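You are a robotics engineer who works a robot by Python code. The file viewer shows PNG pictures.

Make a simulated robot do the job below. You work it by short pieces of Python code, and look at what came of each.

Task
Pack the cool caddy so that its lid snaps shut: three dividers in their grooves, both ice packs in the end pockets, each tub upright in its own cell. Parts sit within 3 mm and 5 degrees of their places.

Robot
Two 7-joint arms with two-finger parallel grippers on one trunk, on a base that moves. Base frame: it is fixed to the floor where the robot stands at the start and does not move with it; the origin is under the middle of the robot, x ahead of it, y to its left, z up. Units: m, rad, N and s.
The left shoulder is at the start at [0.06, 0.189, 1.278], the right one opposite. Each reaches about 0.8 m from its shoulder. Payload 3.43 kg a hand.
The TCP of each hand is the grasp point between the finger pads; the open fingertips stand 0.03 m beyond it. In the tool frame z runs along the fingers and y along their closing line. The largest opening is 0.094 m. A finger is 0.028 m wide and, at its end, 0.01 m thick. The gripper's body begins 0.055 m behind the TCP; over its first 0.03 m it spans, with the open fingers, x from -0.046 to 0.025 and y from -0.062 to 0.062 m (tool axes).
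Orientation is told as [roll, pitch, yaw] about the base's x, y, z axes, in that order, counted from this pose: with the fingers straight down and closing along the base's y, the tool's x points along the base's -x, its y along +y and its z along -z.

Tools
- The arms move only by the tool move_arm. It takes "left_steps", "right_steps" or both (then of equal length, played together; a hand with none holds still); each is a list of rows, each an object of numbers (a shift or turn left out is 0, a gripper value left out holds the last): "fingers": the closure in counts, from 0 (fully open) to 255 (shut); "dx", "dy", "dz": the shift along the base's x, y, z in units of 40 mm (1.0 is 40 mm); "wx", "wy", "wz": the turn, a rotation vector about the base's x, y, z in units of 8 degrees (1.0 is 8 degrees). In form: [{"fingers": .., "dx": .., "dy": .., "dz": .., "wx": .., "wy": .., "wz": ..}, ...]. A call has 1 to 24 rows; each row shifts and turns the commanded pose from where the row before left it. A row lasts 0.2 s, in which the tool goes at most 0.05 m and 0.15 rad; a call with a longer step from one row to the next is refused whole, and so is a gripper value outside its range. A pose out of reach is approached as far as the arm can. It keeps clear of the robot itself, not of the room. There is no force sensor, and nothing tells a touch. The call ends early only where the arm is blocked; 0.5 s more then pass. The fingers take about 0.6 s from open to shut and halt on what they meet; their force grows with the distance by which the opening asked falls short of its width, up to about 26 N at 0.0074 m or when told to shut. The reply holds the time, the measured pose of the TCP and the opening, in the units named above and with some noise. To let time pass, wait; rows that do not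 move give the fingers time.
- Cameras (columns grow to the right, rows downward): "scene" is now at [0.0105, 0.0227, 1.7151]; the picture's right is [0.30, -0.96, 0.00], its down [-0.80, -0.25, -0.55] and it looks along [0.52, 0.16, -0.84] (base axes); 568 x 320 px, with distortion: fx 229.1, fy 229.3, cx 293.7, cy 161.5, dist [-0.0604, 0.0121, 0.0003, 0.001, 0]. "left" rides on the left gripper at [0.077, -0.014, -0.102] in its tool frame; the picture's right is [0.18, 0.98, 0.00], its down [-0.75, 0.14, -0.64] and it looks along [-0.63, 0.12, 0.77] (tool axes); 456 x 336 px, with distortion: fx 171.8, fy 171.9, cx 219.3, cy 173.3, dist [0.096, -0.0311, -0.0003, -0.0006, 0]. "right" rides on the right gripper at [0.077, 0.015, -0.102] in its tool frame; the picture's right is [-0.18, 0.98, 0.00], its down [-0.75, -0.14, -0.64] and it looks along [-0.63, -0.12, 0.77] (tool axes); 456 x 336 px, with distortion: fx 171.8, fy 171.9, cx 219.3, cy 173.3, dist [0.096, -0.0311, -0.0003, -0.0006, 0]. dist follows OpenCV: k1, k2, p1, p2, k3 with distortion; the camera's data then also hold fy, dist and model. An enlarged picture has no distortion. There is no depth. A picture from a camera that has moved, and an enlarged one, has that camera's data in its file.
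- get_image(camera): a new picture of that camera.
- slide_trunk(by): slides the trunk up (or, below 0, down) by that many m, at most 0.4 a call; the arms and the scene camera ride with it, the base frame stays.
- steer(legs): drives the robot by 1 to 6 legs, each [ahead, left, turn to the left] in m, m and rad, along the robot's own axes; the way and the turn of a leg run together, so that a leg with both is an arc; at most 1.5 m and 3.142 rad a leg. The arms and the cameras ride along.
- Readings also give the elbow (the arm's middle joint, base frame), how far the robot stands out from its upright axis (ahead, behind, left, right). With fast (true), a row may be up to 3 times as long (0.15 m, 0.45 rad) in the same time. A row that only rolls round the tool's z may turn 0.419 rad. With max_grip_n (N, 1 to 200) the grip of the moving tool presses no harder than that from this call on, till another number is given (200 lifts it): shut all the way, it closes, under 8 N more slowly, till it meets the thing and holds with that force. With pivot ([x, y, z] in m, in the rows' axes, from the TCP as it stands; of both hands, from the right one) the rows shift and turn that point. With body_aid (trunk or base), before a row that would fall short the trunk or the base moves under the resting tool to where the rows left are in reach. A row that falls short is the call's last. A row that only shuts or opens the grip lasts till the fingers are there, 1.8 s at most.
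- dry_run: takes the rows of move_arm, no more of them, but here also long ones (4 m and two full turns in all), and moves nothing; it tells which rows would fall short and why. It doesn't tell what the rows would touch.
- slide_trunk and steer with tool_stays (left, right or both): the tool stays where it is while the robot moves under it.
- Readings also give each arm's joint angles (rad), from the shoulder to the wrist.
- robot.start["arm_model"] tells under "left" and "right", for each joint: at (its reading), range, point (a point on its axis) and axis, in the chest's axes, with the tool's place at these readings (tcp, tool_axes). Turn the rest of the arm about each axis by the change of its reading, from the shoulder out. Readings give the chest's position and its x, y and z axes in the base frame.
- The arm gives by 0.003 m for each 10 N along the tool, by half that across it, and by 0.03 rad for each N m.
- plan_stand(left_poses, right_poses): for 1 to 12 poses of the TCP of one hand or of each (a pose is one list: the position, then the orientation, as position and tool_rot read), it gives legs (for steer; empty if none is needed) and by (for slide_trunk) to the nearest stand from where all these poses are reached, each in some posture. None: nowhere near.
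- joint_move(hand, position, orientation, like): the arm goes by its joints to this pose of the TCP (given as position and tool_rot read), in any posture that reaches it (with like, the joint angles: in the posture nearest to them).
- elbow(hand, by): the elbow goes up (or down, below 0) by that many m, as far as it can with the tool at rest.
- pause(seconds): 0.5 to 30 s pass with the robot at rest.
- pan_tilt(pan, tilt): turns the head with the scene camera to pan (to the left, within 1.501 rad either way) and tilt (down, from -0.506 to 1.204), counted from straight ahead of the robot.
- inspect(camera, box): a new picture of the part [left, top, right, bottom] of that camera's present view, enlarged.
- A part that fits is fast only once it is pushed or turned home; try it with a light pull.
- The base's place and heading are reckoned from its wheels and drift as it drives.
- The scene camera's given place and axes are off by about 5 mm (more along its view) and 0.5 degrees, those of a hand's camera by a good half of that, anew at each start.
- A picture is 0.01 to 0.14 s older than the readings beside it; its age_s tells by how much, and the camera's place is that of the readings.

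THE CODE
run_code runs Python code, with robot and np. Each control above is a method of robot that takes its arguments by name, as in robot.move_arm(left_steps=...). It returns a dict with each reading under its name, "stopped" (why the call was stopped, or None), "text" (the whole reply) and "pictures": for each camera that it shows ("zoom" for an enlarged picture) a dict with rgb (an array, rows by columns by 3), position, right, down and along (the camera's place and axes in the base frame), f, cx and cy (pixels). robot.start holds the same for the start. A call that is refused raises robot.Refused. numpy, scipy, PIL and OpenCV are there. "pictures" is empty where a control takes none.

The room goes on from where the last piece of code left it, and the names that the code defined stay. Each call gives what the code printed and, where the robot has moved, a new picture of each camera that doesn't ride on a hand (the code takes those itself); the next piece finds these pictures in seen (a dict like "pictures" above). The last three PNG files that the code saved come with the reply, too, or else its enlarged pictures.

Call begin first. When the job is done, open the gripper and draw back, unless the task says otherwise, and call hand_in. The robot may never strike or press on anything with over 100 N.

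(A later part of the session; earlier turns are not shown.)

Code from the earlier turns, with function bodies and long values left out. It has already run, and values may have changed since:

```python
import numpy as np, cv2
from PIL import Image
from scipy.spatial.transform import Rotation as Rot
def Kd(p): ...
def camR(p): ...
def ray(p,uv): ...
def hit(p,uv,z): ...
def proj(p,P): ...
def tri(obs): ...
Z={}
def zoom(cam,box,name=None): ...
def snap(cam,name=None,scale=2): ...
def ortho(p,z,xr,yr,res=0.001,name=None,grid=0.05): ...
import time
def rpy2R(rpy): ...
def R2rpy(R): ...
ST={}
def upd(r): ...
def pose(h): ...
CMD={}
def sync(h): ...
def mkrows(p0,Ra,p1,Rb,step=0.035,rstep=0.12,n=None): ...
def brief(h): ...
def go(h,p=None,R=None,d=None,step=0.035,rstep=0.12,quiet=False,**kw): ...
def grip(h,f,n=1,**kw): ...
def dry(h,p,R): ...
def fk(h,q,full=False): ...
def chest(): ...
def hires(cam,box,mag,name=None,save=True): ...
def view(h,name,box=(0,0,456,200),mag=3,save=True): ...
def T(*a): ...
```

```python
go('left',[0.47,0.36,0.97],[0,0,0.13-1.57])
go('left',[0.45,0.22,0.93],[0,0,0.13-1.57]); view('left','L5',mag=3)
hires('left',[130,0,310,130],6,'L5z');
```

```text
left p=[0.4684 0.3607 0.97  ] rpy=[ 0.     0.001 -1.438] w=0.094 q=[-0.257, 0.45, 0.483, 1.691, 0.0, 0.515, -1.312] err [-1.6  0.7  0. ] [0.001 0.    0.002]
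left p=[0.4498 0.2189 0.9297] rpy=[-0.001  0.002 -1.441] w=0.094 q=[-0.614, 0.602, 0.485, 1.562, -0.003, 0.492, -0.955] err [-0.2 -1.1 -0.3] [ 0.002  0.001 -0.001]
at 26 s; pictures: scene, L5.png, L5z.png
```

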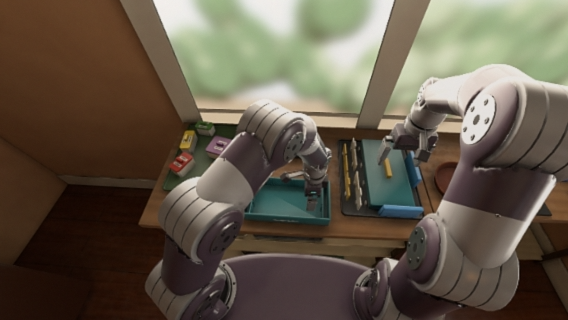

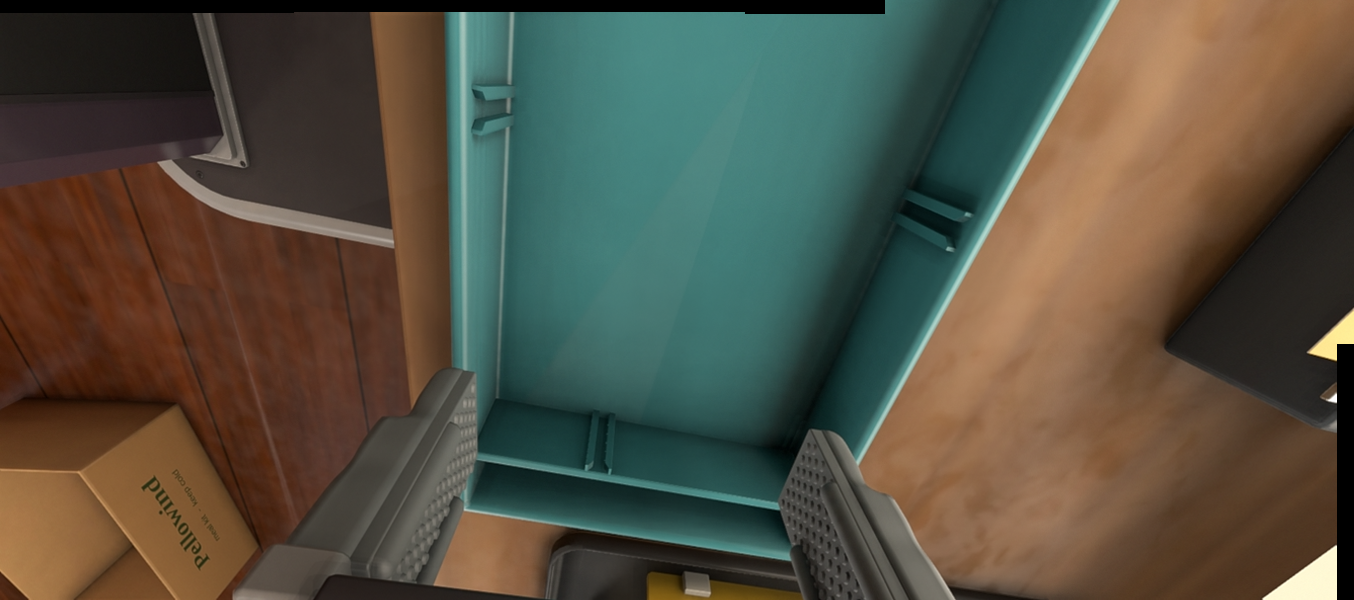

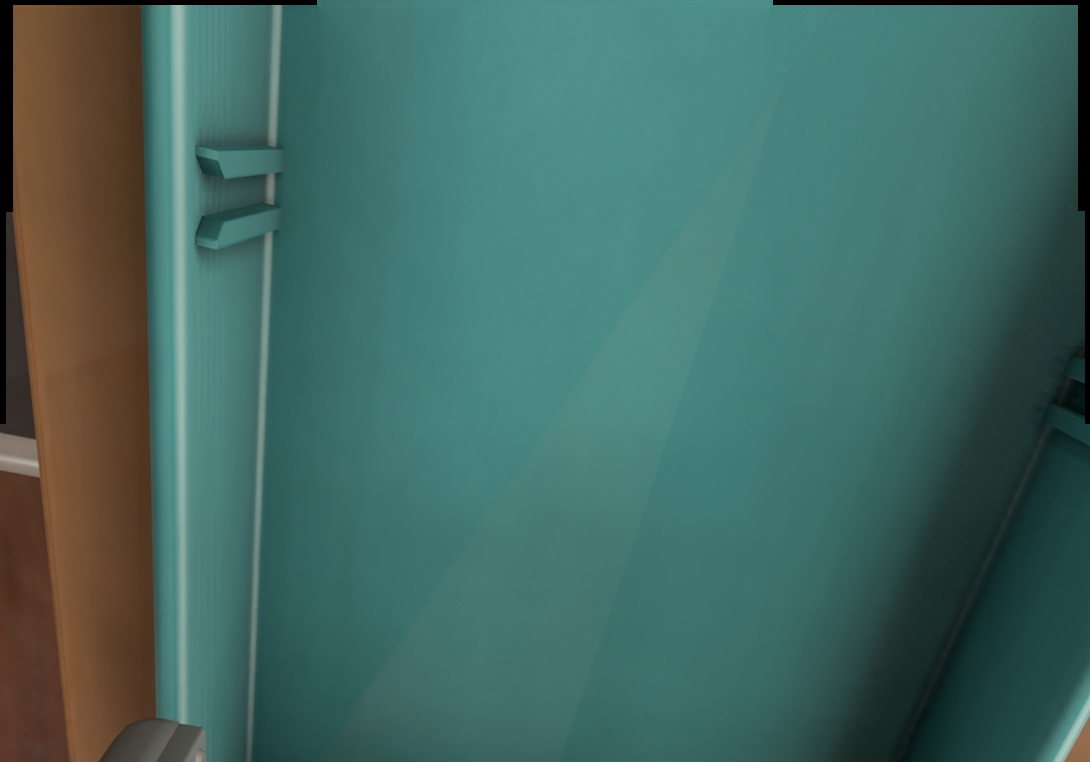

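```python
go('left',[0.45,0.30,0.97],[0,0,0.13-0.8],quiet=True); view('left','L6',save=False)
go('left',[0.44,0.33,0.98],[0,0,0.13+0.8],quiet=True); view('left','L7',save=False)
go('left',[0.44,0.40,0.94],[0,0,0.13+1.57],quiet=True); view('left','L8')
go('left',[0.44,0.30,0.99],[0,0,0.13+1.57],quiet=True); view('left','L9',save=False)
go('left',[0.50,0.33,0.98],[0,0,0.13+2.4]); view('left','L10')
go('left',[0.36,0.33,0.95],[0,-0.3,0.13]); view('left','L11')
go('left',[0.33,0.62,1.02],[0,0,0.13])
```

```text
left p=[0.4992 0.3264 0.9803] rpy=[0.006 0.001 2.531] w=0.094 q=[-0.321, 0.52, 0.438, 1.555, 0.01, 0.625, 2.712] err [-0.8 -3.6  0.3] [-0.005  0.003  0.001]
left p=[0.3576 0.3274 0.9518] rpy=[ 0.002 -0.305  0.129] w=0.094 q=[-0.529, -0.251, 1.267, 1.836, -1.414, 0.154, 1.916] err [-2.4 -2.6  1.8] [ 0.003 -0.005 -0.   ]
left p=[0.3382 0.5292 1.0012] rpy=[-0.006 -0.092  0.126] w=0.094 q=[0.353, 0.485, -0.094, 2.541, -2.852, -0.127, 2.498] err [  8.2 -90.8 -18.8] [ 0.006 -0.092 -0.004]
at 42 s; pictures: scene, L8.png, L10.png, L11.png
```

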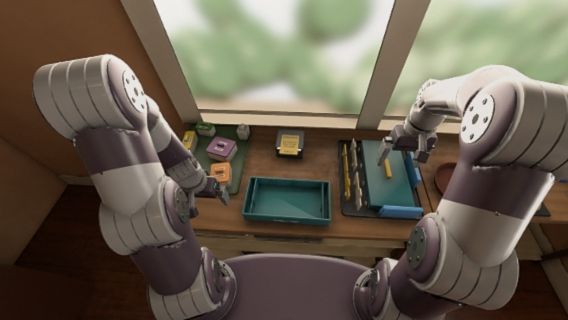

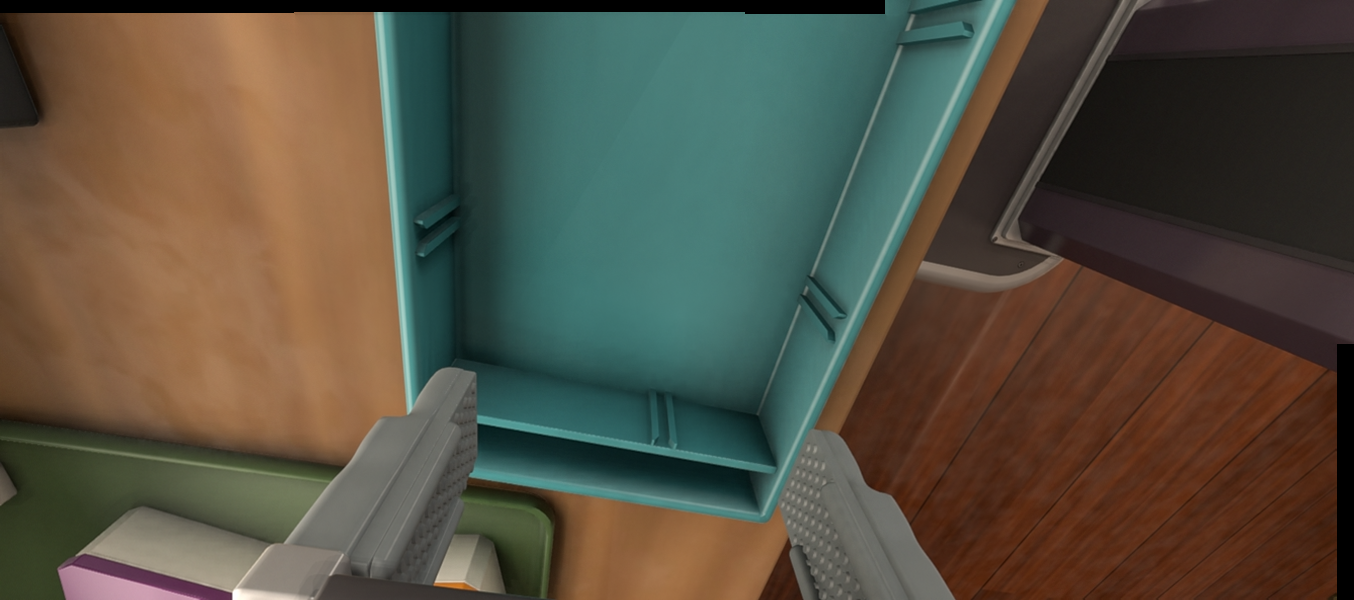

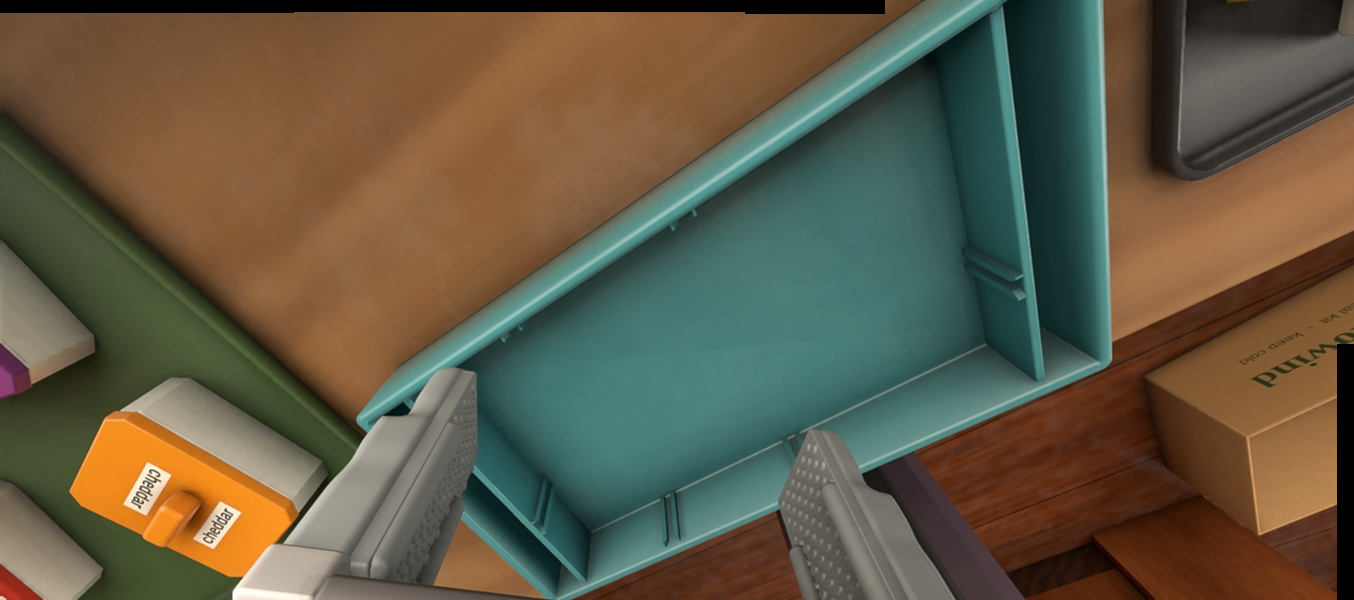

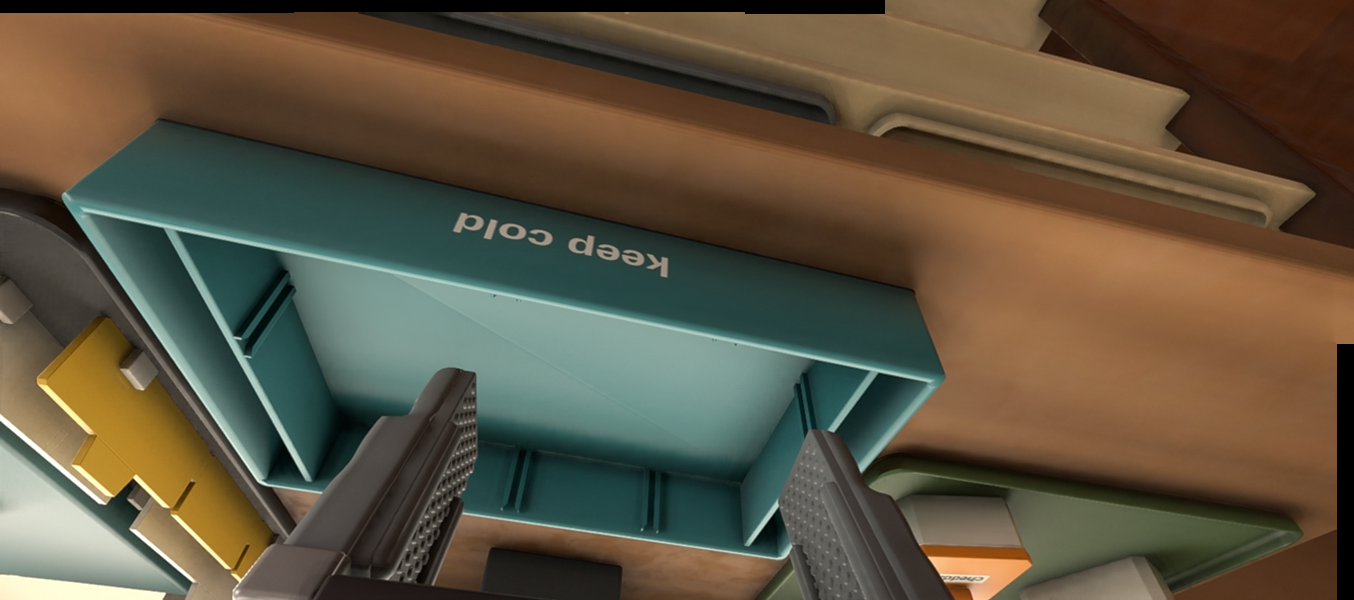

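```python
go('right',[0.46,0.10,1.03],[0,0,0.13],quiet=True); view('right','R1')
go('right',[0.42,0.28,1.0],[0,0.1,0.13]); view('right','R2',save=False)
go('right',[0.45,0.25,0.98],[0,0,0.13+0.8],quiet=True); view('right','R3',save=False)
go('right',[0.44,0.26,0.97],[0,0,0.13+1.57]); view('right','R4',save=False)
go('right',[0.49,0.27,0.98],[0,0,0.13+2.7]); view('right','R5',save=False)
go('right',[0.45,0.30,0.98],[0,0,0.13+0.5],quiet=True)
go('right',[0.45,0.30,0.98],[0,0,0.13-0.8],quiet=True); view('right','R6',save=False)
go('right',[0.45,0.24,0.95],[0,0,0.13-1.57]); view('right','R7')
go('right',[0.49,0.26,0.99],[0,0,0.13-2.2]); view('right','R8')
```

```text
right p=[0.4169 0.279  1.    ] rpy=[-0.006  0.096  0.128] w=0.0939 q=[-0.564, 0.452, 0.386, 1.728, 0.079, 0.658, 0.503] err [-3.1 -1.   0. ] [-0.005 -0.005 -0.001]
right p=[0.441  0.2583 0.9685] rpy=[0.004 0.001 1.702] w=0.0939 q=[-0.51, 0.468, 0.457, 1.733, 0.005, 0.485, -1.066] err [ 1.  -1.7 -1.5] [-0.002  0.004  0.002]
right p=[0.4911 0.2677 0.9803] rpy=[0.006 0.001 2.832] w=0.0939 q=[-0.461, 0.572, 0.384, 1.562, -0.007, 0.623, -2.236] err [ 1.1 -2.3  0.3] [-0.006  0.001  0.002]
right p=[0.4494 0.2376 0.9495] rpy=[ 0.003 -0.001 -1.44 ] w=0.0939 q=[-0.452, 0.482, 0.515, 1.712, -0.005, 0.429, 2.028] err [-0.6 -2.4 -0.5] [-0.001 -0.003  0.   ]
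right p=[0.4904 0.2564 0.9894] rpy=[ 0.    -0.006 -2.074] w=0.0939 q=[-0.438, 0.527, 0.408, 1.571, -0.005, 0.641, 2.648] err [ 0.4 -3.6 -0.6] [-0.005  0.003 -0.004]
at 62 s; pictures: scene, R1.png, R7.png, R8.png
```

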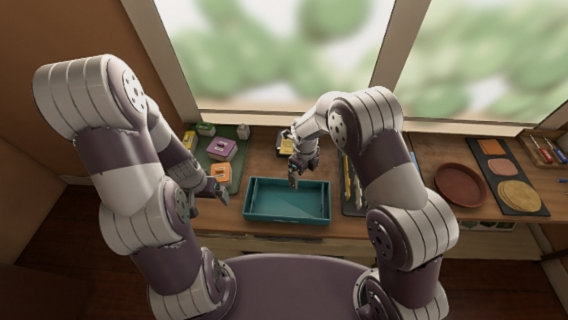

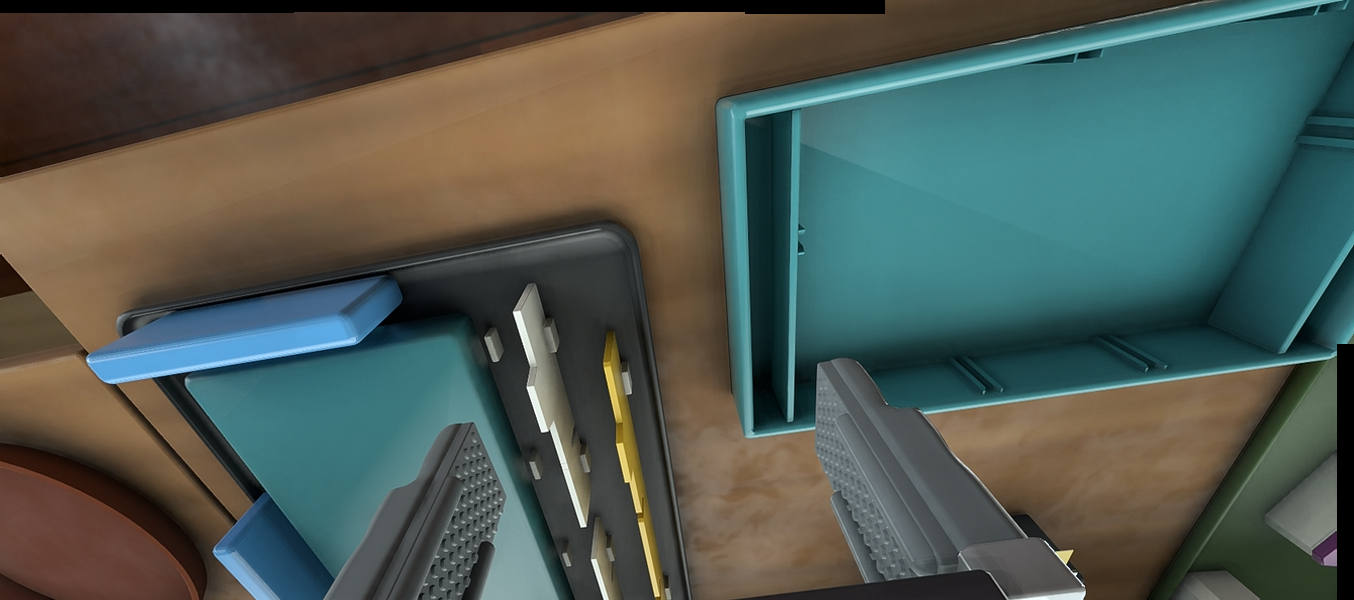

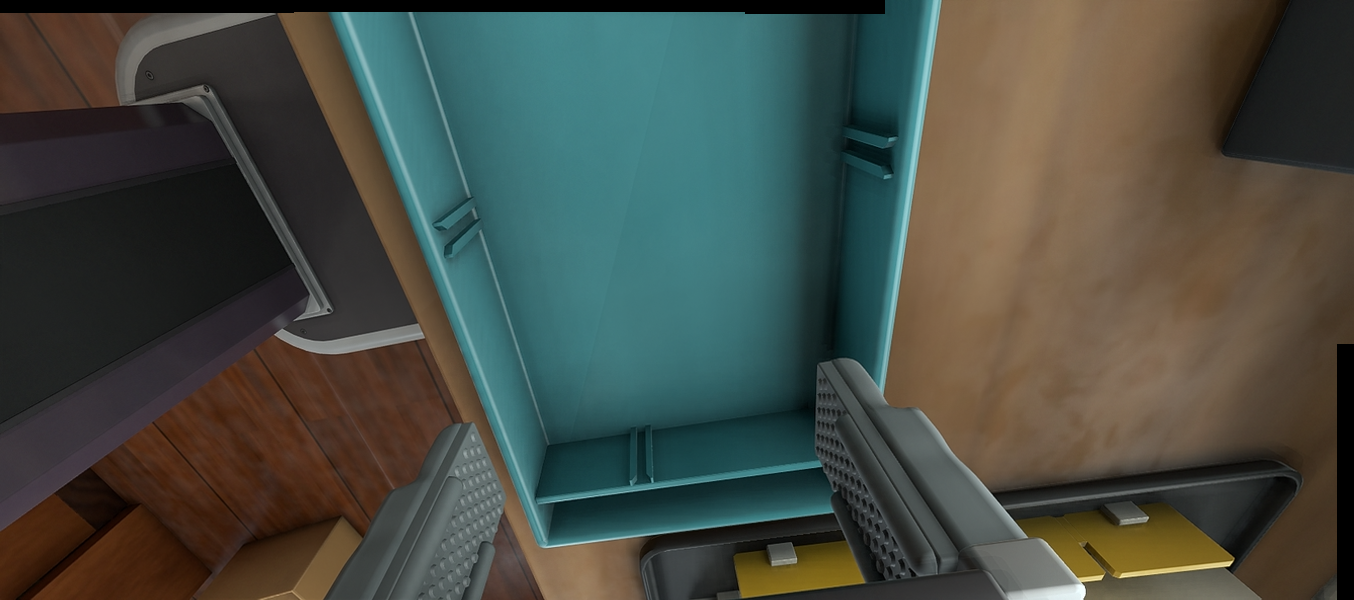

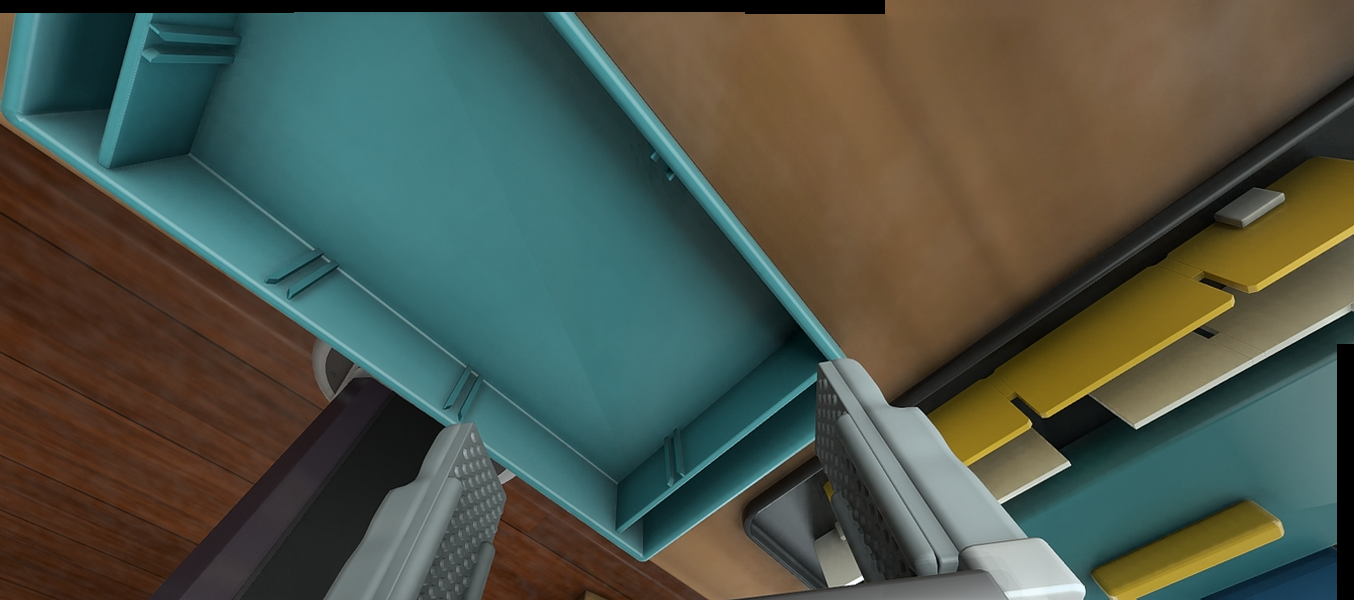

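```python
from scipy.optimize import least_squares
from scipy.ndimage import map_coordinates, gaussian_filter
def _n(p,pts): return np.array([[(u-p['cx'])/p['f'],(v-p['cy'])/p['f']] for u,v in pts])
GM={'left':[_n(Z['L2'],[(225,900),(225,590),(262,536),(285,536),(345,455),(368,410),(402,408),(432,362),(484,362),(484,470),(468,520),(445,575),(790,590),(783,545),(772,498),(803,422),(840,424),(870,478),(898,490),(965,600),(1100,700),(1100,900)])],
    'right':[_n(Z['R7'],[(200,900),(200,700),(318,600),(385,484),(412,474),(444,416),(478,415),(513,497),(502,545),(495,590),(855,572),(826,500),(809,455),(810,355),(858,352),(892,400),(925,402),(1005,532),(1055,532),(1094,590),(1094,900)])]}
def gmask(p):
    m=(p['rgb'].max(2)>0).astype(np.uint8)
    m=cv2.erode(m,np.ones((9,9),np.uint8),borderValue=0)
    if p.get('cam') in GM and not p.get('nomask'):
        for poly in p.get('polys',GM[p['cam']]):
            cv2.fillPoly(m,[np.round(poly*p['f']+[p['cx'],p['cy']]).astype(np.int32)],0)
    return m
HE={'left':np.zeros(6),'right':np.zeros(6),'scene':np.zeros(6)}
def campose(p,he=None,dv=None):
    he=HE[p.get('cam','scene')] if he is None else he
    if dv is None: dv=p.get('dv',np.zeros(6))
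    Rw=camR(p).T; U,_,Vt=np.linalg.svd(Rw);Rw=U@Vt
    o=np.array(p['position'])+Rw@he[:3]+dv[:3]
    return o,Rot.from_rotvec(dv[3:]).as_matrix()@Rw@Rot.from_rotvec(he[3:]).as_matrix()
def cor(p):
    o,Rw=campose(p); q=dict(p); q.update(position=o,right=Rw[:,0],down=Rw[:,1],along=Rw[:,2]); return q
def pin(p,o,Rw,P):
    c=(P-o)@Rw; return np.stack([c[...,0]/c[...,2]*p['f']+p['cx'],c[...,1]/c[...,2]*p['f']+p['cy']],-1),c[...,2]
def Rz(a): return np.array([[np.cos(a),-np.sin(a),0],[np.sin(a),np.cos(a),0],[0,0,1]])
def occl(ol,Pl,boxes,eps=0.0006):
    d=Pl-ol; L=np.linalg.norm(d,axis=1); oc=np.zeros(len(Pl),bool); d=np.where(np.abs(d)<1e-9,1e-9,d)
    for lo,hi in boxes:
        lo=np.array(lo)+eps;hi=np.array(hi)-eps
        t1=(lo-ol)/d;t2=(hi-ol)/d; tn=np.minimum(t1,t2).max(1);tf=np.maximum(t1,t2).min(1)
        oc|=(tn<tf)&(tn<1-0.002/L)&(tf>0)
    return oc
# a model: f(params dict, camera position in world) -> (origin,R,segs,boxes); seg=(P0,P1,radius,outdir,kind)
def caddy(m,o):
    R=Rz(m['yaw']);c=np.array([m['x'],m['y'],m['z0']]); ol=R.T@(o-c)
    A,B,H,r,w=m['A'],m['B'],m['H'],m['r'],m['w'];segs=[]
    for s_ in(1,-1):
        segs.append(((s_*(A-r),-B+.008,H-r),(s_*(A-r),B-.008,H-r),r,(s_,0,0.0),'teal',s_*ol[0]<A-0.004))
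        segs.append(((s_*(A-r),-B+.008,r),(s_*(A-r),B-.008,r),r,(s_,0,-1.0),'teal',s_*ol[0]>A+0.012))
        segs.append(((-A+.008,s_*(B-r),H-r),(A-.008,s_*(B-r),H-r),r,(0,s_,0.0),'teal',s_*ol[1]<B-0.004))
        segs.append(((-A+.008,s_*(B-r),r),(A-.008,s_*(B-r),r),r,(0,s_,-1.0),'teal',s_*ol[1]>B+0.012))
        for bb in(m['Bp'],m['Bp']+m['tp']):
            segs.append(((-A+.012,s_*bb,m['zp']),(A-.012,s_*bb,m['zp']),0,(0,s_*(1 if bb>m['Bp'] else -1),0),'dark',m.get('parts',True)))
    boxes=[((A-w,-B,0),(A,B,H)),((-A,-B,0),(-A+w,B,H)),((-A,B-w,0),(A,B,H)),((-A,-B,0),(A,-B+w,H))]
    return c,R,segs,[(np.array(l)+[.0006,.0006,0],np.array(h)-[.0006,.0006,.001]) for l,h in boxes]
def segpts(p,o,Rw,c,R,seg,ts):
    P0,P1=np.array(seg[0]),np.array(seg[1]); Pl=P0+np.outer(ts,P1-P0); Pw=Pl@R.T+c
    dw=R@(P1-P0); n=np.cross(Pw-o,dw); n/=np.linalg.norm(n,axis=1)[:,None]
    n*=np.sign(n@(R@np.array(seg[3],float))+1e-12)[:,None]
    Pw=Pw+n*seg[2]
    uv,dep=pin(p,o,Rw,Pw); uv2,_=pin(p,o,Rw,Pw+dw/np.linalg.norm(dw)*1e-4); uv3,_=pin(p,o,Rw,Pw+n*1e-4)
    t=uv2-uv;t/=np.linalg.norm(t,axis=1)[:,None]; nn=np.stack([-t[:,1],t[:,0]],1); nn*=np.sign(((uv3-uv)*nn).sum(1))[:,None]
    return uv,nn,dep,(Pw-c)@R
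FEAT={'teal':lambda I:(I[...,1]+I[...,2])/2-I[...,0],'dark':lambda I:I.mean(-1),'light':lambda I:-I.mean(-1),'yellow':lambda I:(I[...,0]+I[...,1])/2-I[...,2],'blue':lambda I:I[...,2]-(I[...,0]+I[...,1])/2}
def detect(p,model,m,win,spacing=0.005,thr=2.0):
    o,Rw=campose(p); c,R,segs,boxes=model(m,o); ol=R.T@(o-c)
    if '_I' not in p: p['_I']=gaussian_filter(p['rgb'].astype(np.float32),(0.8,0.8,0)); p['_m']=gmask(p)
    I=p['_I'];M=p['_m'];out=[]
    for si,seg in enumerate(segs):
        if not seg[5]: continue
        L=np.linalg.norm(np.subtract(seg[1],seg[0])); n=max(2,int(L/spacing)); ts=(np.arange(n)+.5)/n
        uv,nn,dep,Pl=segpts(p,o,Rw,c,R,seg,ts)
        ok=(dep>0.02)&(uv[:,0]>3)&(uv[:,1]>3)&(uv[:,0]<I.shape[1]-4)&(uv[:,1]<I.shape[0]-4)
        ok[ok]&=M[uv[ok,1].astype(int),uv[ok,0].astype(int)]>0
        if boxes: ok&=~occl(ol,Pl,boxes)
        if not ok.any(): continue
        uv,nn,ts,dep=uv[ok],nn[ok],ts[ok],dep[ok]
        wpx=np.maximum(win*p['f']/dep,1.5); W=np.ceil(wpx.max())+1; ss=np.arange(-W,W+.01,0.25)
        tt=np.stack([nn[:,1],-nn[:,0]],1); prof=0
        for k in(-2,0,2):
            Q=uv[:,None]+nn[:,None]*ss[None,:,None]+k*tt[:,None]
            prof=prof+np.stack([map_coordinates(I[...,ch],[Q[...,1],Q[...,0]],order=1,mode='nearest') for ch in range(3)],-1)/3
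        if seg[4]=='any': g=np.linalg.norm(prof[:,:-4]-prof[:,4:],axis=-1)/1.7
        else: F=FEAT[seg[4]](prof); g=F[:,:-4]-F[:,4:]
        sc=ss[2:-2]; g=gaussian_filter(g,(0,1.5)); gw=np.where(np.abs(sc)[None]<=wpx[:,None],g*(1-0.4*(sc[None]/wpx[:,None])**2),-1)
        k=gw.argmax(1); i=np.arange(len(k))
        for _ in range(3):
            k=np.clip(k,1,len(sc)-2); k=k+(g[i,k+1]>g[i,k]).astype(int)-(g[i,k-1]>g[i,k]).astype(int)
        k=np.clip(k,1,len(sc)-2); good=(g[i,k]>thr)&(g[i,k]>=g[i,k-1])&(g[i,k]>=g[i,k+1])
        if good.any(): out.append((si,ts[good],(uv+nn*sc[k][:,None])[good]))
    return out
def fit(names,model,m,free,wins=(0.004,0.002,0.001),cal=(),sv=(0.0006,0.002),spacing=0.005,verbose=True,sig=1.5,thr=2.0):
    m=dict(m);m0=dict(m);V=[Z[n] for n in names];fk_=list(free)
    for win in wins:
        D=[detect(p,model,m,win,spacing,thr) for p in V]
        x0=np.concatenate([[m[k] for k in fk_]]+[HE[h] for h in cal]+([p.get('dv',np.zeros(6)) for p in V] if sv else []))
        nf=len(fk_);nc=6*len(cal)
        def res(x,raw=False):
            mm=dict(m);mm.update(zip(fk_,x[:nf]));he=dict(HE);he.update({h:x[nf+6*i:nf+6*i+6] for i,h in enumerate(cal)});rs=[];pr=[]
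            for j,(p,d) in enumerate(zip(V,D)):
                dv=x[nf+nc+6*j:nf+nc+6*j+6] if sv else None
                o,Rw=campose(p,he[p.get('cam','scene')],dv); c,R,segs,_=model(mm,o); rv=[np.zeros(0)]
                for si,ts,q in d:
                    uv,nn,_,_=segpts(p,o,Rw,c,R,segs[si],ts); rv.append(((q-uv)*nn).sum(1))
                rs.append(np.concatenate(rv))
                if sv: pr.append(dv/np.repeat(sv,3))
            if raw: return rs
            e=np.concatenate(rs); e=np.sign(e)*np.sqrt(np.log1p((e/0.8)**2))*0.8/sig
            pr+= [he[h]/np.repeat([0.004,0.008],3) for h in cal]+[np.array([(mm[k]-m0[k])/free[k] for k in fk_])]
            return np.concatenate([e]+pr)
        sol=least_squares(res,x0,x_scale=0.001,max_nfev=12,method='lm' if False else 'trf')
        x=sol.x; m.update(zip(fk_,map(float,x[:nf])))
        for i,h in enumerate(cal): HE[h]=x[nf+6*i:nf+6*i+6]
        if sv:
            for j,p in enumerate(V): p['dv']=x[nf+nc+6*j:nf+nc+6*j+6]
    rs=res(x,True); sd=np.sqrt(np.diag(np.linalg.pinv(sol.jac.T@sol.jac)))
    if verbose:
        print({k:f'{m[k]:.4f}±{sd[i]:.4f}' for i,k in enumerate(fk_)})
        for i,h in enumerate(cal): print(h,HE[h],sd[nf+6*i:nf+6*i+6])
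        for n,p,r_ in zip(names,V,rs): print(' ',n,len(r_),'med',np.round(np.median(np.abs(r_)),2) if len(r_) else None,np.round(p.get('dv',np.zeros(6))*1000,1))
    return m
def draw(n,items,name=None,crop=None,scale=1):
    p=Z[n];im=p['rgb'].copy()
    if scale!=1: im=cv2.resize(im,None,fx=scale,fy=scale,interpolation=cv2.INTER_CUBIC)
    o,Rw=campose(p)
    for model,m in items:
        c,R,segs,boxes=model(m,o)
        for seg in segs:
            if not seg[5]: continue
            L=np.linalg.norm(np.subtract(seg[1],seg[0]));ts=np.linspace(0,1,max(2,int(L/0.003)+1))
            uv,nn,dep,Pl=segpts(p,o,Rw,c,R,seg,ts); ok=(dep>0.02)&(np.abs(uv).max(1)<1e4)
            if boxes: ok&=~occl(R.T@(o-c),Pl,boxes)
            for u in uv[ok]: cv2.circle(im,tuple(int(v) for v in np.round(((u+.5)*scale-.5)*8)),8,(255,0,0),-1,cv2.LINE_AA,3)
    if crop: im=im[int(crop[1]*scale):int(crop[3]*scale),int(crop[0]*scale):int(crop[2]*scale)]
    Image.fromarray(im).save((name or n+'_fit')+'.png'); return im
CD=dict(x=0.4535,y=0.306,yaw=0.13,z0=0.80,H=0.060,A=0.077,B=0.155,r=0.002,w=0.004,Bp=0.126,tp=0.003,zp=0.057)
draw('L2',[(caddy,CD)]);draw('L10',[(caddy,CD)]);draw('R7',[(caddy,CD)]);
```

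```text
at 62 s; pictures: L2_fit.png, L10_fit.png, R7_fit.png
```

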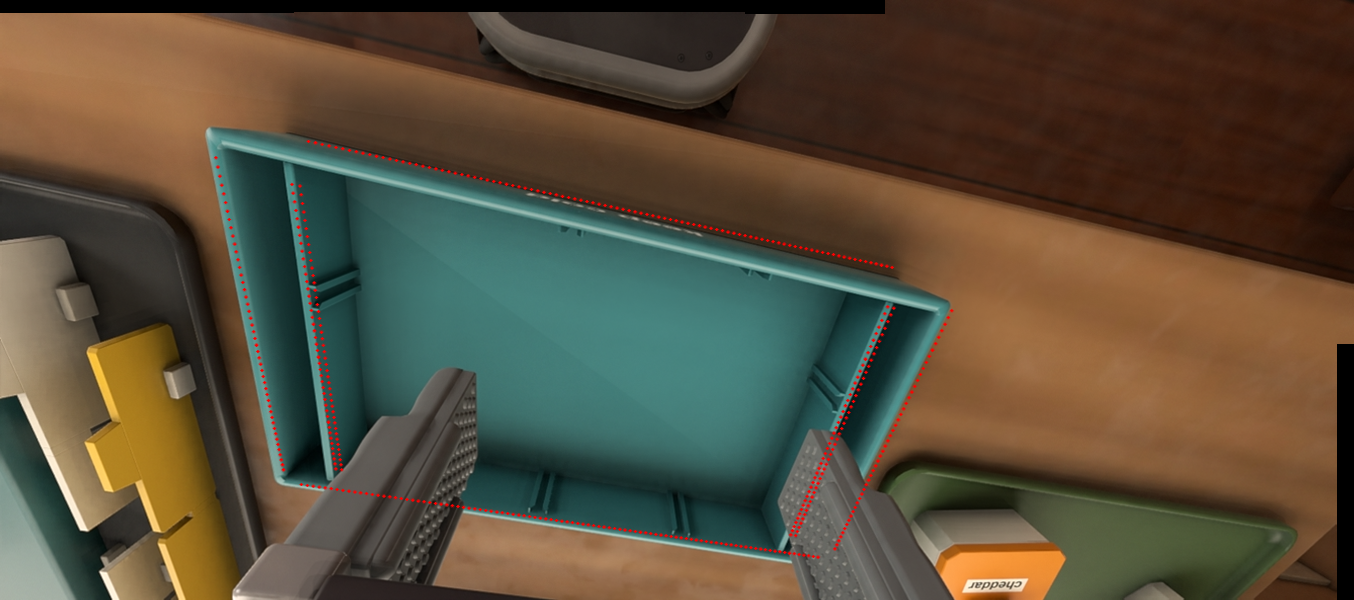

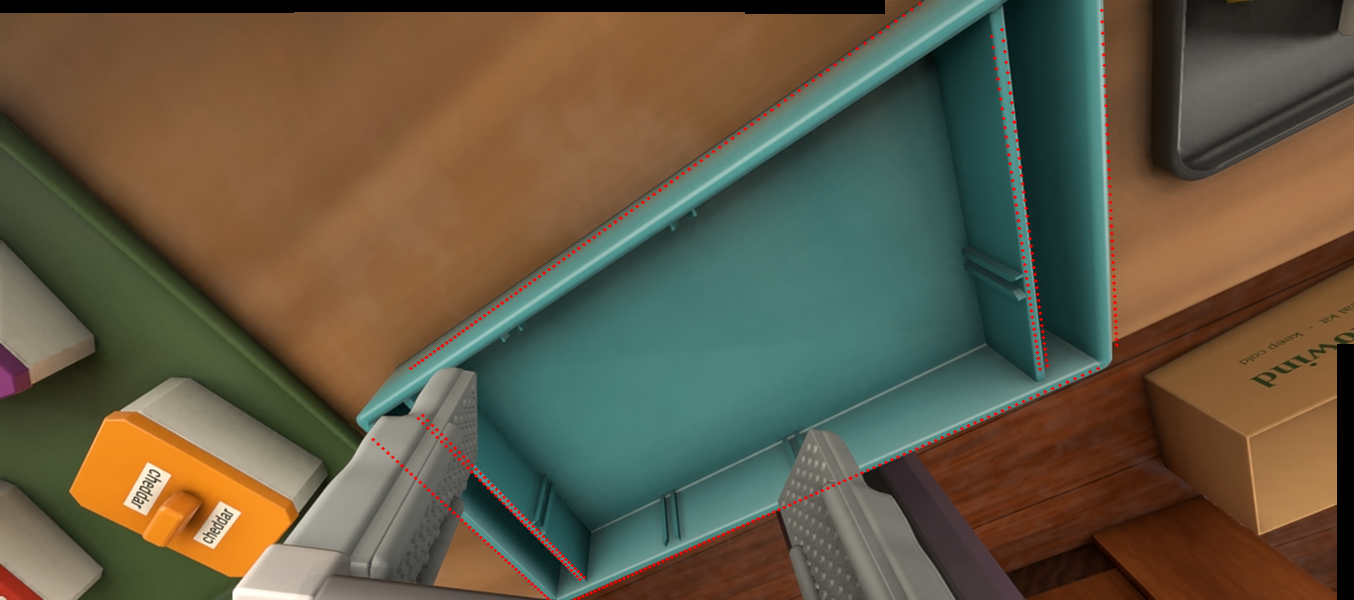

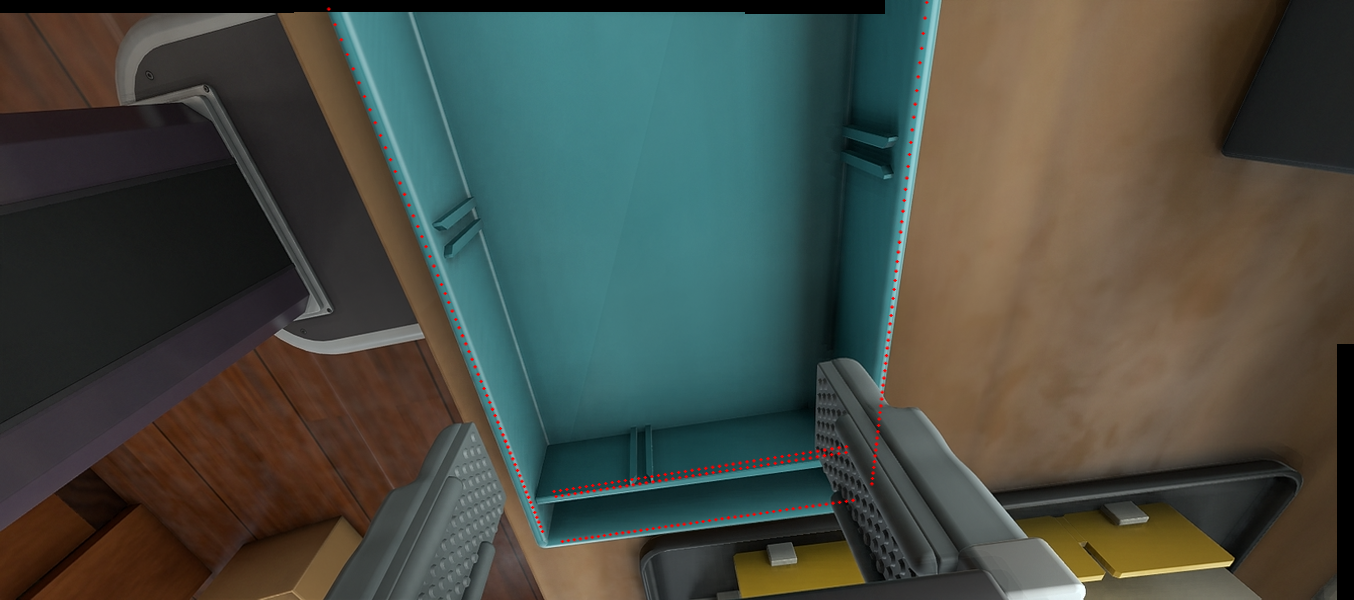

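```python
t0=time.time()
LV=[f'L{i}' for i in range(1,12)];RV=[f'R{i}' for i in range(1,9)]
fr=dict(x=.01,y=.01,yaw=.05,z0=.01,H=.01,A=.01,B=.01,Bp=.01,tp=.001,zp=.01)
CD=fit(LV+RV,caddy,CD,fr,wins=(0.008,0.004),cal=('left','right'),sv=None,spacing=0.01)
print(time.time()-t0)
CD=fit(LV+RV,caddy,CD,fr,wins=(0.002,0.001),cal=('left','right'),spacing=0.01)
print(time.time()-t0)
draw('L2',[(caddy,CD)]);draw('L10',[(caddy,CD)]);draw('R7',[(caddy,CD)]);
```

```text
{'x': '0.4545±0.0000', 'y': '0.3039±0.0000', 'yaw': '0.1079±0.0007', 'z0': '0.8010±0.0004', 'H': '0.0567±0.0005', 'A': '0.0812±0.0001', 'B': '0.1607±0.0001', 'Bp': '0.1306±0.0001', 'tp': '0.0038±0.0001', 'zp': '0.0526±0.0005'}
left [-0.0001  0.0017 -0.0063  0.0087  0.0035  0.0053] [0.0002 0.0005 0.0005 0.0011 0.0007 0.0009]
right [-0.0014 -0.0016 -0.0033 -0.0069  0.0024 -0.0006] [0.0003 0.0005 0.0005 0.0013 0.0008 0.0007]
  L1 98 med 1.16 [0. 0. 0. 0. 0. 0.]
  L2 108 med 0.29 [0. 0. 0. 0. 0. 0.]
  L3 72 med 1.38 [0. 0. 0. 0. 0. 0.]
  L4 86 med 0.35 [0. 0. 0. 0. 0. 0.]
  L5 60 med 0.25 [0. 0. 0. 0. 0. 0.]
  L6 93 med 2.31 [0. 0. 0. 0. 0. 0.]
  L7 78 med 0.48 [0. 0. 0. 0. 0. 0.]
  L8 58 med 3.73 [0. 0. 0. 0. 0. 0.]
  L9 77 med 0.65 [0. 0. 0. 0. 0. 0.]
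  L10 108 med 0.99 [0. 0. 0. 0. 0. 0.]
  L11 109 med 0.36 [0. 0. 0. 0. 0. 0.]
  R1 91 med 0.52 [0. 0. 0. 0. 0. 0.]
  R2 104 med 0.36 [0. 0. 0. 0. 0. 0.]
  R3 97 med 0.48 [0. 0. 0. 0. 0. 0.]
  R4 64 med 0.86 [0. 0. 0. 0. 0. 0.]
  R5 96 med 1.47 [0. 0. 0. 0. 0. 0.]
  R6 77 med 0.67 [0. 0. 0. 0. 0. 0.]
  R7 68 med 1.62 [0. 0. 0. 0. 0. 0.]
  R8 75 med 0.87 [0. 0. 0. 0. 0. 0.]
15.96434497833252
{'x': '0.4544±0.0002', 'y': '0.3041±0.0002', 'yaw': '0.1083±0.0023', 'z0': '0.7982±0.0017', 'H': '0.0587±0.0008', 'A': '0.0813±0.0002', 'B': '0.1605±0.0004', 'Bp': '0.1305±0.0003', 'tp': '0.0038±0.0001', 'zp': '0.0549±0.0007'}
left [ 0.0001 -0.0006 -0.007   0.0027  0.003   0.0047] [0.0004 0.0013 0.0015 0.0014 0.0019 0.002 ]
right [-0.0022 -0.0007 -0.0027 -0.0024  0.0052 -0.0006] [0.0005 0.0013 0.0015 0.0018 0.0019 0.0021]
  L1 99 med 0.05 [-0.3 -0.1  1.  -0.3  0.3  1.2]
  L2 108 med 0.03 [ 0.   0.4 -0.2  0.9  0.6  0.9]
  L3 74 med 0.23 [ 0.3 -0.2  0.2 -1.8 -1.1  2.2]
  L4 86 med 0.04 [ 0.1 -0.1 -0.3 -0.  -0.9 -0.3]
  L5 60 med 0.21 [ 0.  -0.3 -0.4 -0.8  0.4  0.5]
  L6 94 med 0.24 [ 0.5 -0.5  0.2 -1.  -1.5 -4.6]
  L7 78 med 0.08 [ 0.1 -0.4  0.1 -1.3 -0.3  0.1]
  L8 57 med 0.16 [ 0.4 -0.7 -0.3 -2.1 -0.8 -0.8]
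  L9 77 med 0.25 [ 0.1 -0.2 -0.6 -0.4 -0.   1.5]
  L10 108 med 0.22 [-0.3  0.4  0.3  0.6  1.6 -3.3]
  L11 109 med 0.25 [-0.5  0.1 -0.1 -0.7  1.3  2.4]
  R1 92 med 0.02 [-0.  -0.1  0.2  0.8 -0.1 -0.4]
  R2 104 med 0.02 [-0.1 -0.4  0.7 -1.4  0.  -0.8]
  R3 98 med 0.24 [-0.4  0.5  0.2  0.3 -0.   0.6]
  R4 63 med 0.22 [-0.2  0.2 -0.8  0.   0.9 -3. ]
  R5 96 med 0.03 [-0.1  0.7  0.1  1.5  0.5 -1.1]
  R6 79 med 0.24 [-0.2  0.3  0.2 -0.2  0.3  3.7]
  R7 68 med 0.02 [ 0.4  0.   0.1 -0.4 -1.3 -0. ]
  R8 76 med 0.23 [ 0.   0.3 -0.6  1.4 -0.8  1.4]
84.54482007026672
at 62 s; pictures: L2_fit.png, L10_fit.png, R7_fit.png
```

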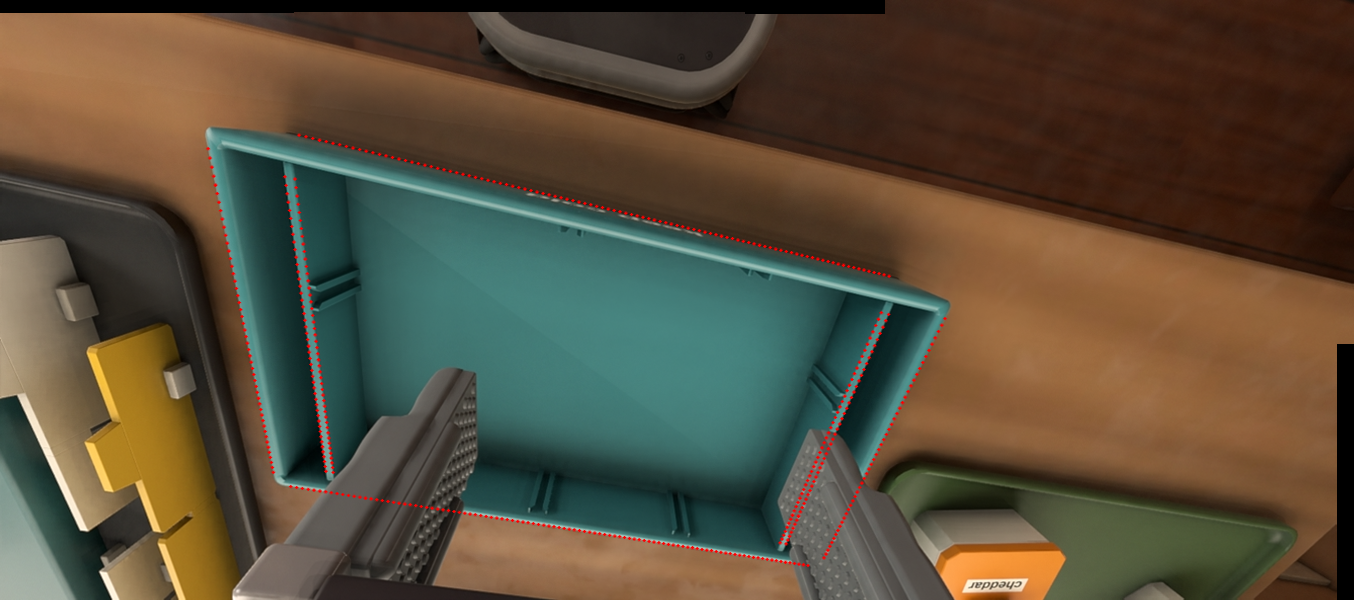

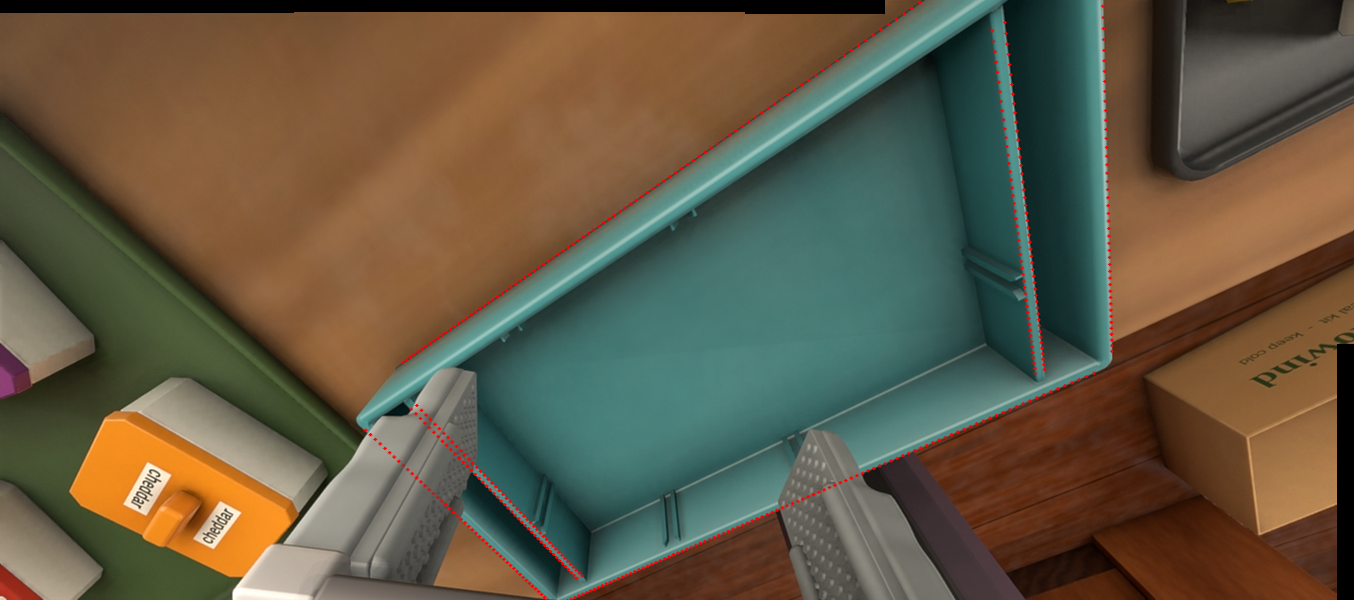

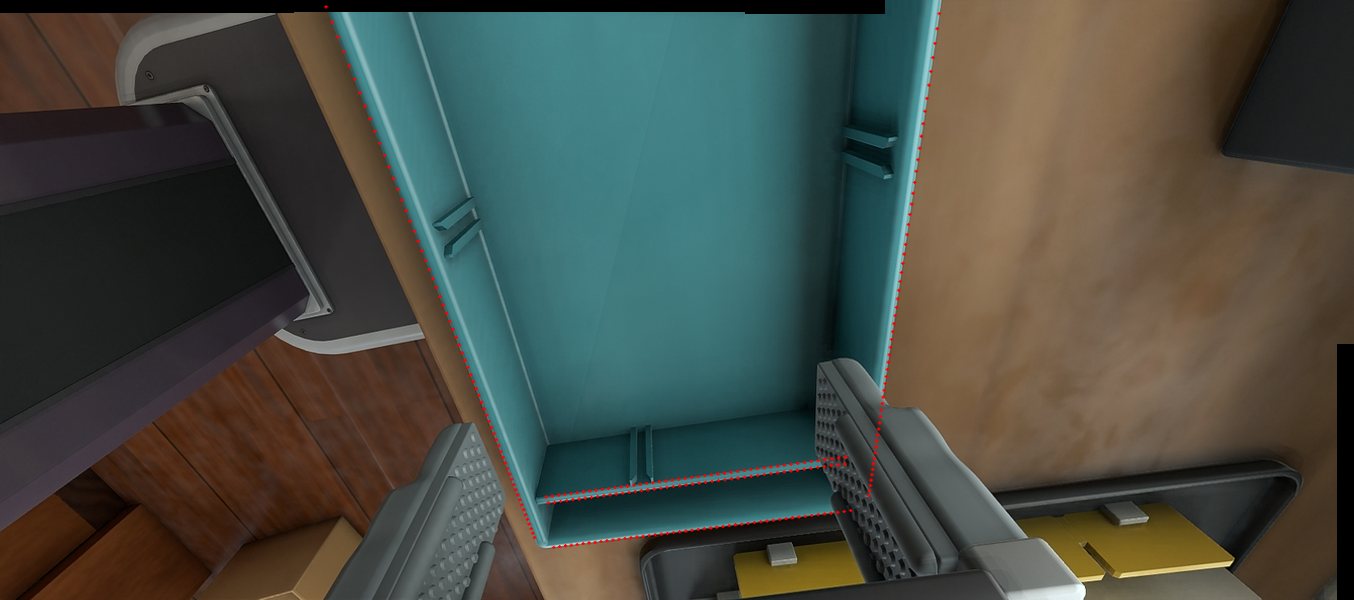

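```python
def go(h,p=None,R=None,d=None,step=0.035,rstep=0.12,quiet=False,**kw):
    p0,Ra=CMD[h]
    if R is None: R=Ra
    R=np.array(R,float)
    if R.shape==(3,): R=rpy2R(R)
    p=np.array(p,float) if p is not None else p0.copy()
    if d is not None: p=p+np.array(d,float)
    rows=mkrows(p0,Ra,p,R,step,rstep)
    ok=True
    for i in range(0,len(rows),24):
        r=upd(robot.move_arm(**{h+'_steps':rows[i:i+24]},**kw))
        extra=[l for l in r['text'].split('\n') if any(w in l for w in('reach','short','block','limit','back','stop'))]
        if r['stopped'] or extra:
            print('!!! STOPPED',r['stopped'],extra); ok=False; break
    pm,Rm=pose(h)
    e=pm-p; er=Rot.from_matrix(Rm@R.T).as_rotvec()
    if ok: CMD[h]=(p,R)
    else: sync(h)
    if not quiet or not ok or np.linalg.norm(e)>0.005: print(brief(h),'err',np.round(e*1000,1),np.round(er,3))
    if not ok and STRICT: raise RuntimeError('move fell short')
    return ok
STRICT=True
go('right',[0.48,0.05,1.03],[0,0,0.13-0.8],quiet=True);go('right',[0.50,0.0,1.03],[0,0,0.13])
r=upd(robot.joint_move(hand='left',position=[0.30,0.60,1.06],orientation=[0,0,0.13],like=[0.609,0.042,0.45,2.094,0,0.557,-0.609]));print(r['text']);sync('left')
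hires('left',[120,105,330,245],6,'FL');hires('right',[120,105,350,245],6,'FR');
```

```text
right p=[ 0.4998 -0.0014  1.0301] rpy=[ 0.002 -0.002  0.131] w=0.0939 q=[0.229, 0.286, 0.447, 1.792, 0.005, 0.614, -0.232] err [-0.2 -1.4  0.1] [ 0.002 -0.002  0.001]
time: 71.4
left_position: [0.2995, 0.6004, 1.0616]
left_tool_rot: [-0.003, 0.001, 0.13]
left_gripper_width: 0.094
left_joint angles: [0.616, 0.148, 0.223, 2.213, 0.005, 0.555, -0.623]
left_elbow: [0.1725, 0.4833, 1.4794]
right_position: [0.5008, -0.0003, 1.0313]
right_tool_rot: [0.0, -0.003, 0.127]
right_gripper_width: 0.0939
right_joint angles: [0.227, 0.335, 0.337, 1.859, 0.005, 0.607, -0.229]
right_elbow: [0.3167, 0.0174, 1.4383]
trunk travel left (down, up): [-0.759, 0.231]
robot x, y, heading: [0.0544, 0.2129, 0.132]
stands out: [0.463, 0.261, 0.416, 0.332]
chest position: [0.055, 0.2121, 1.1866]
chest axes: [[0.9914, 0.1306, -0.001], [-0.1306, 0.9914, -0.0002], [0.001, 0.0004, 1.0]]
head pan, tilt: [0.052, 0.948]
at 71 s; pictures: scene, FL.png, FR.png
```

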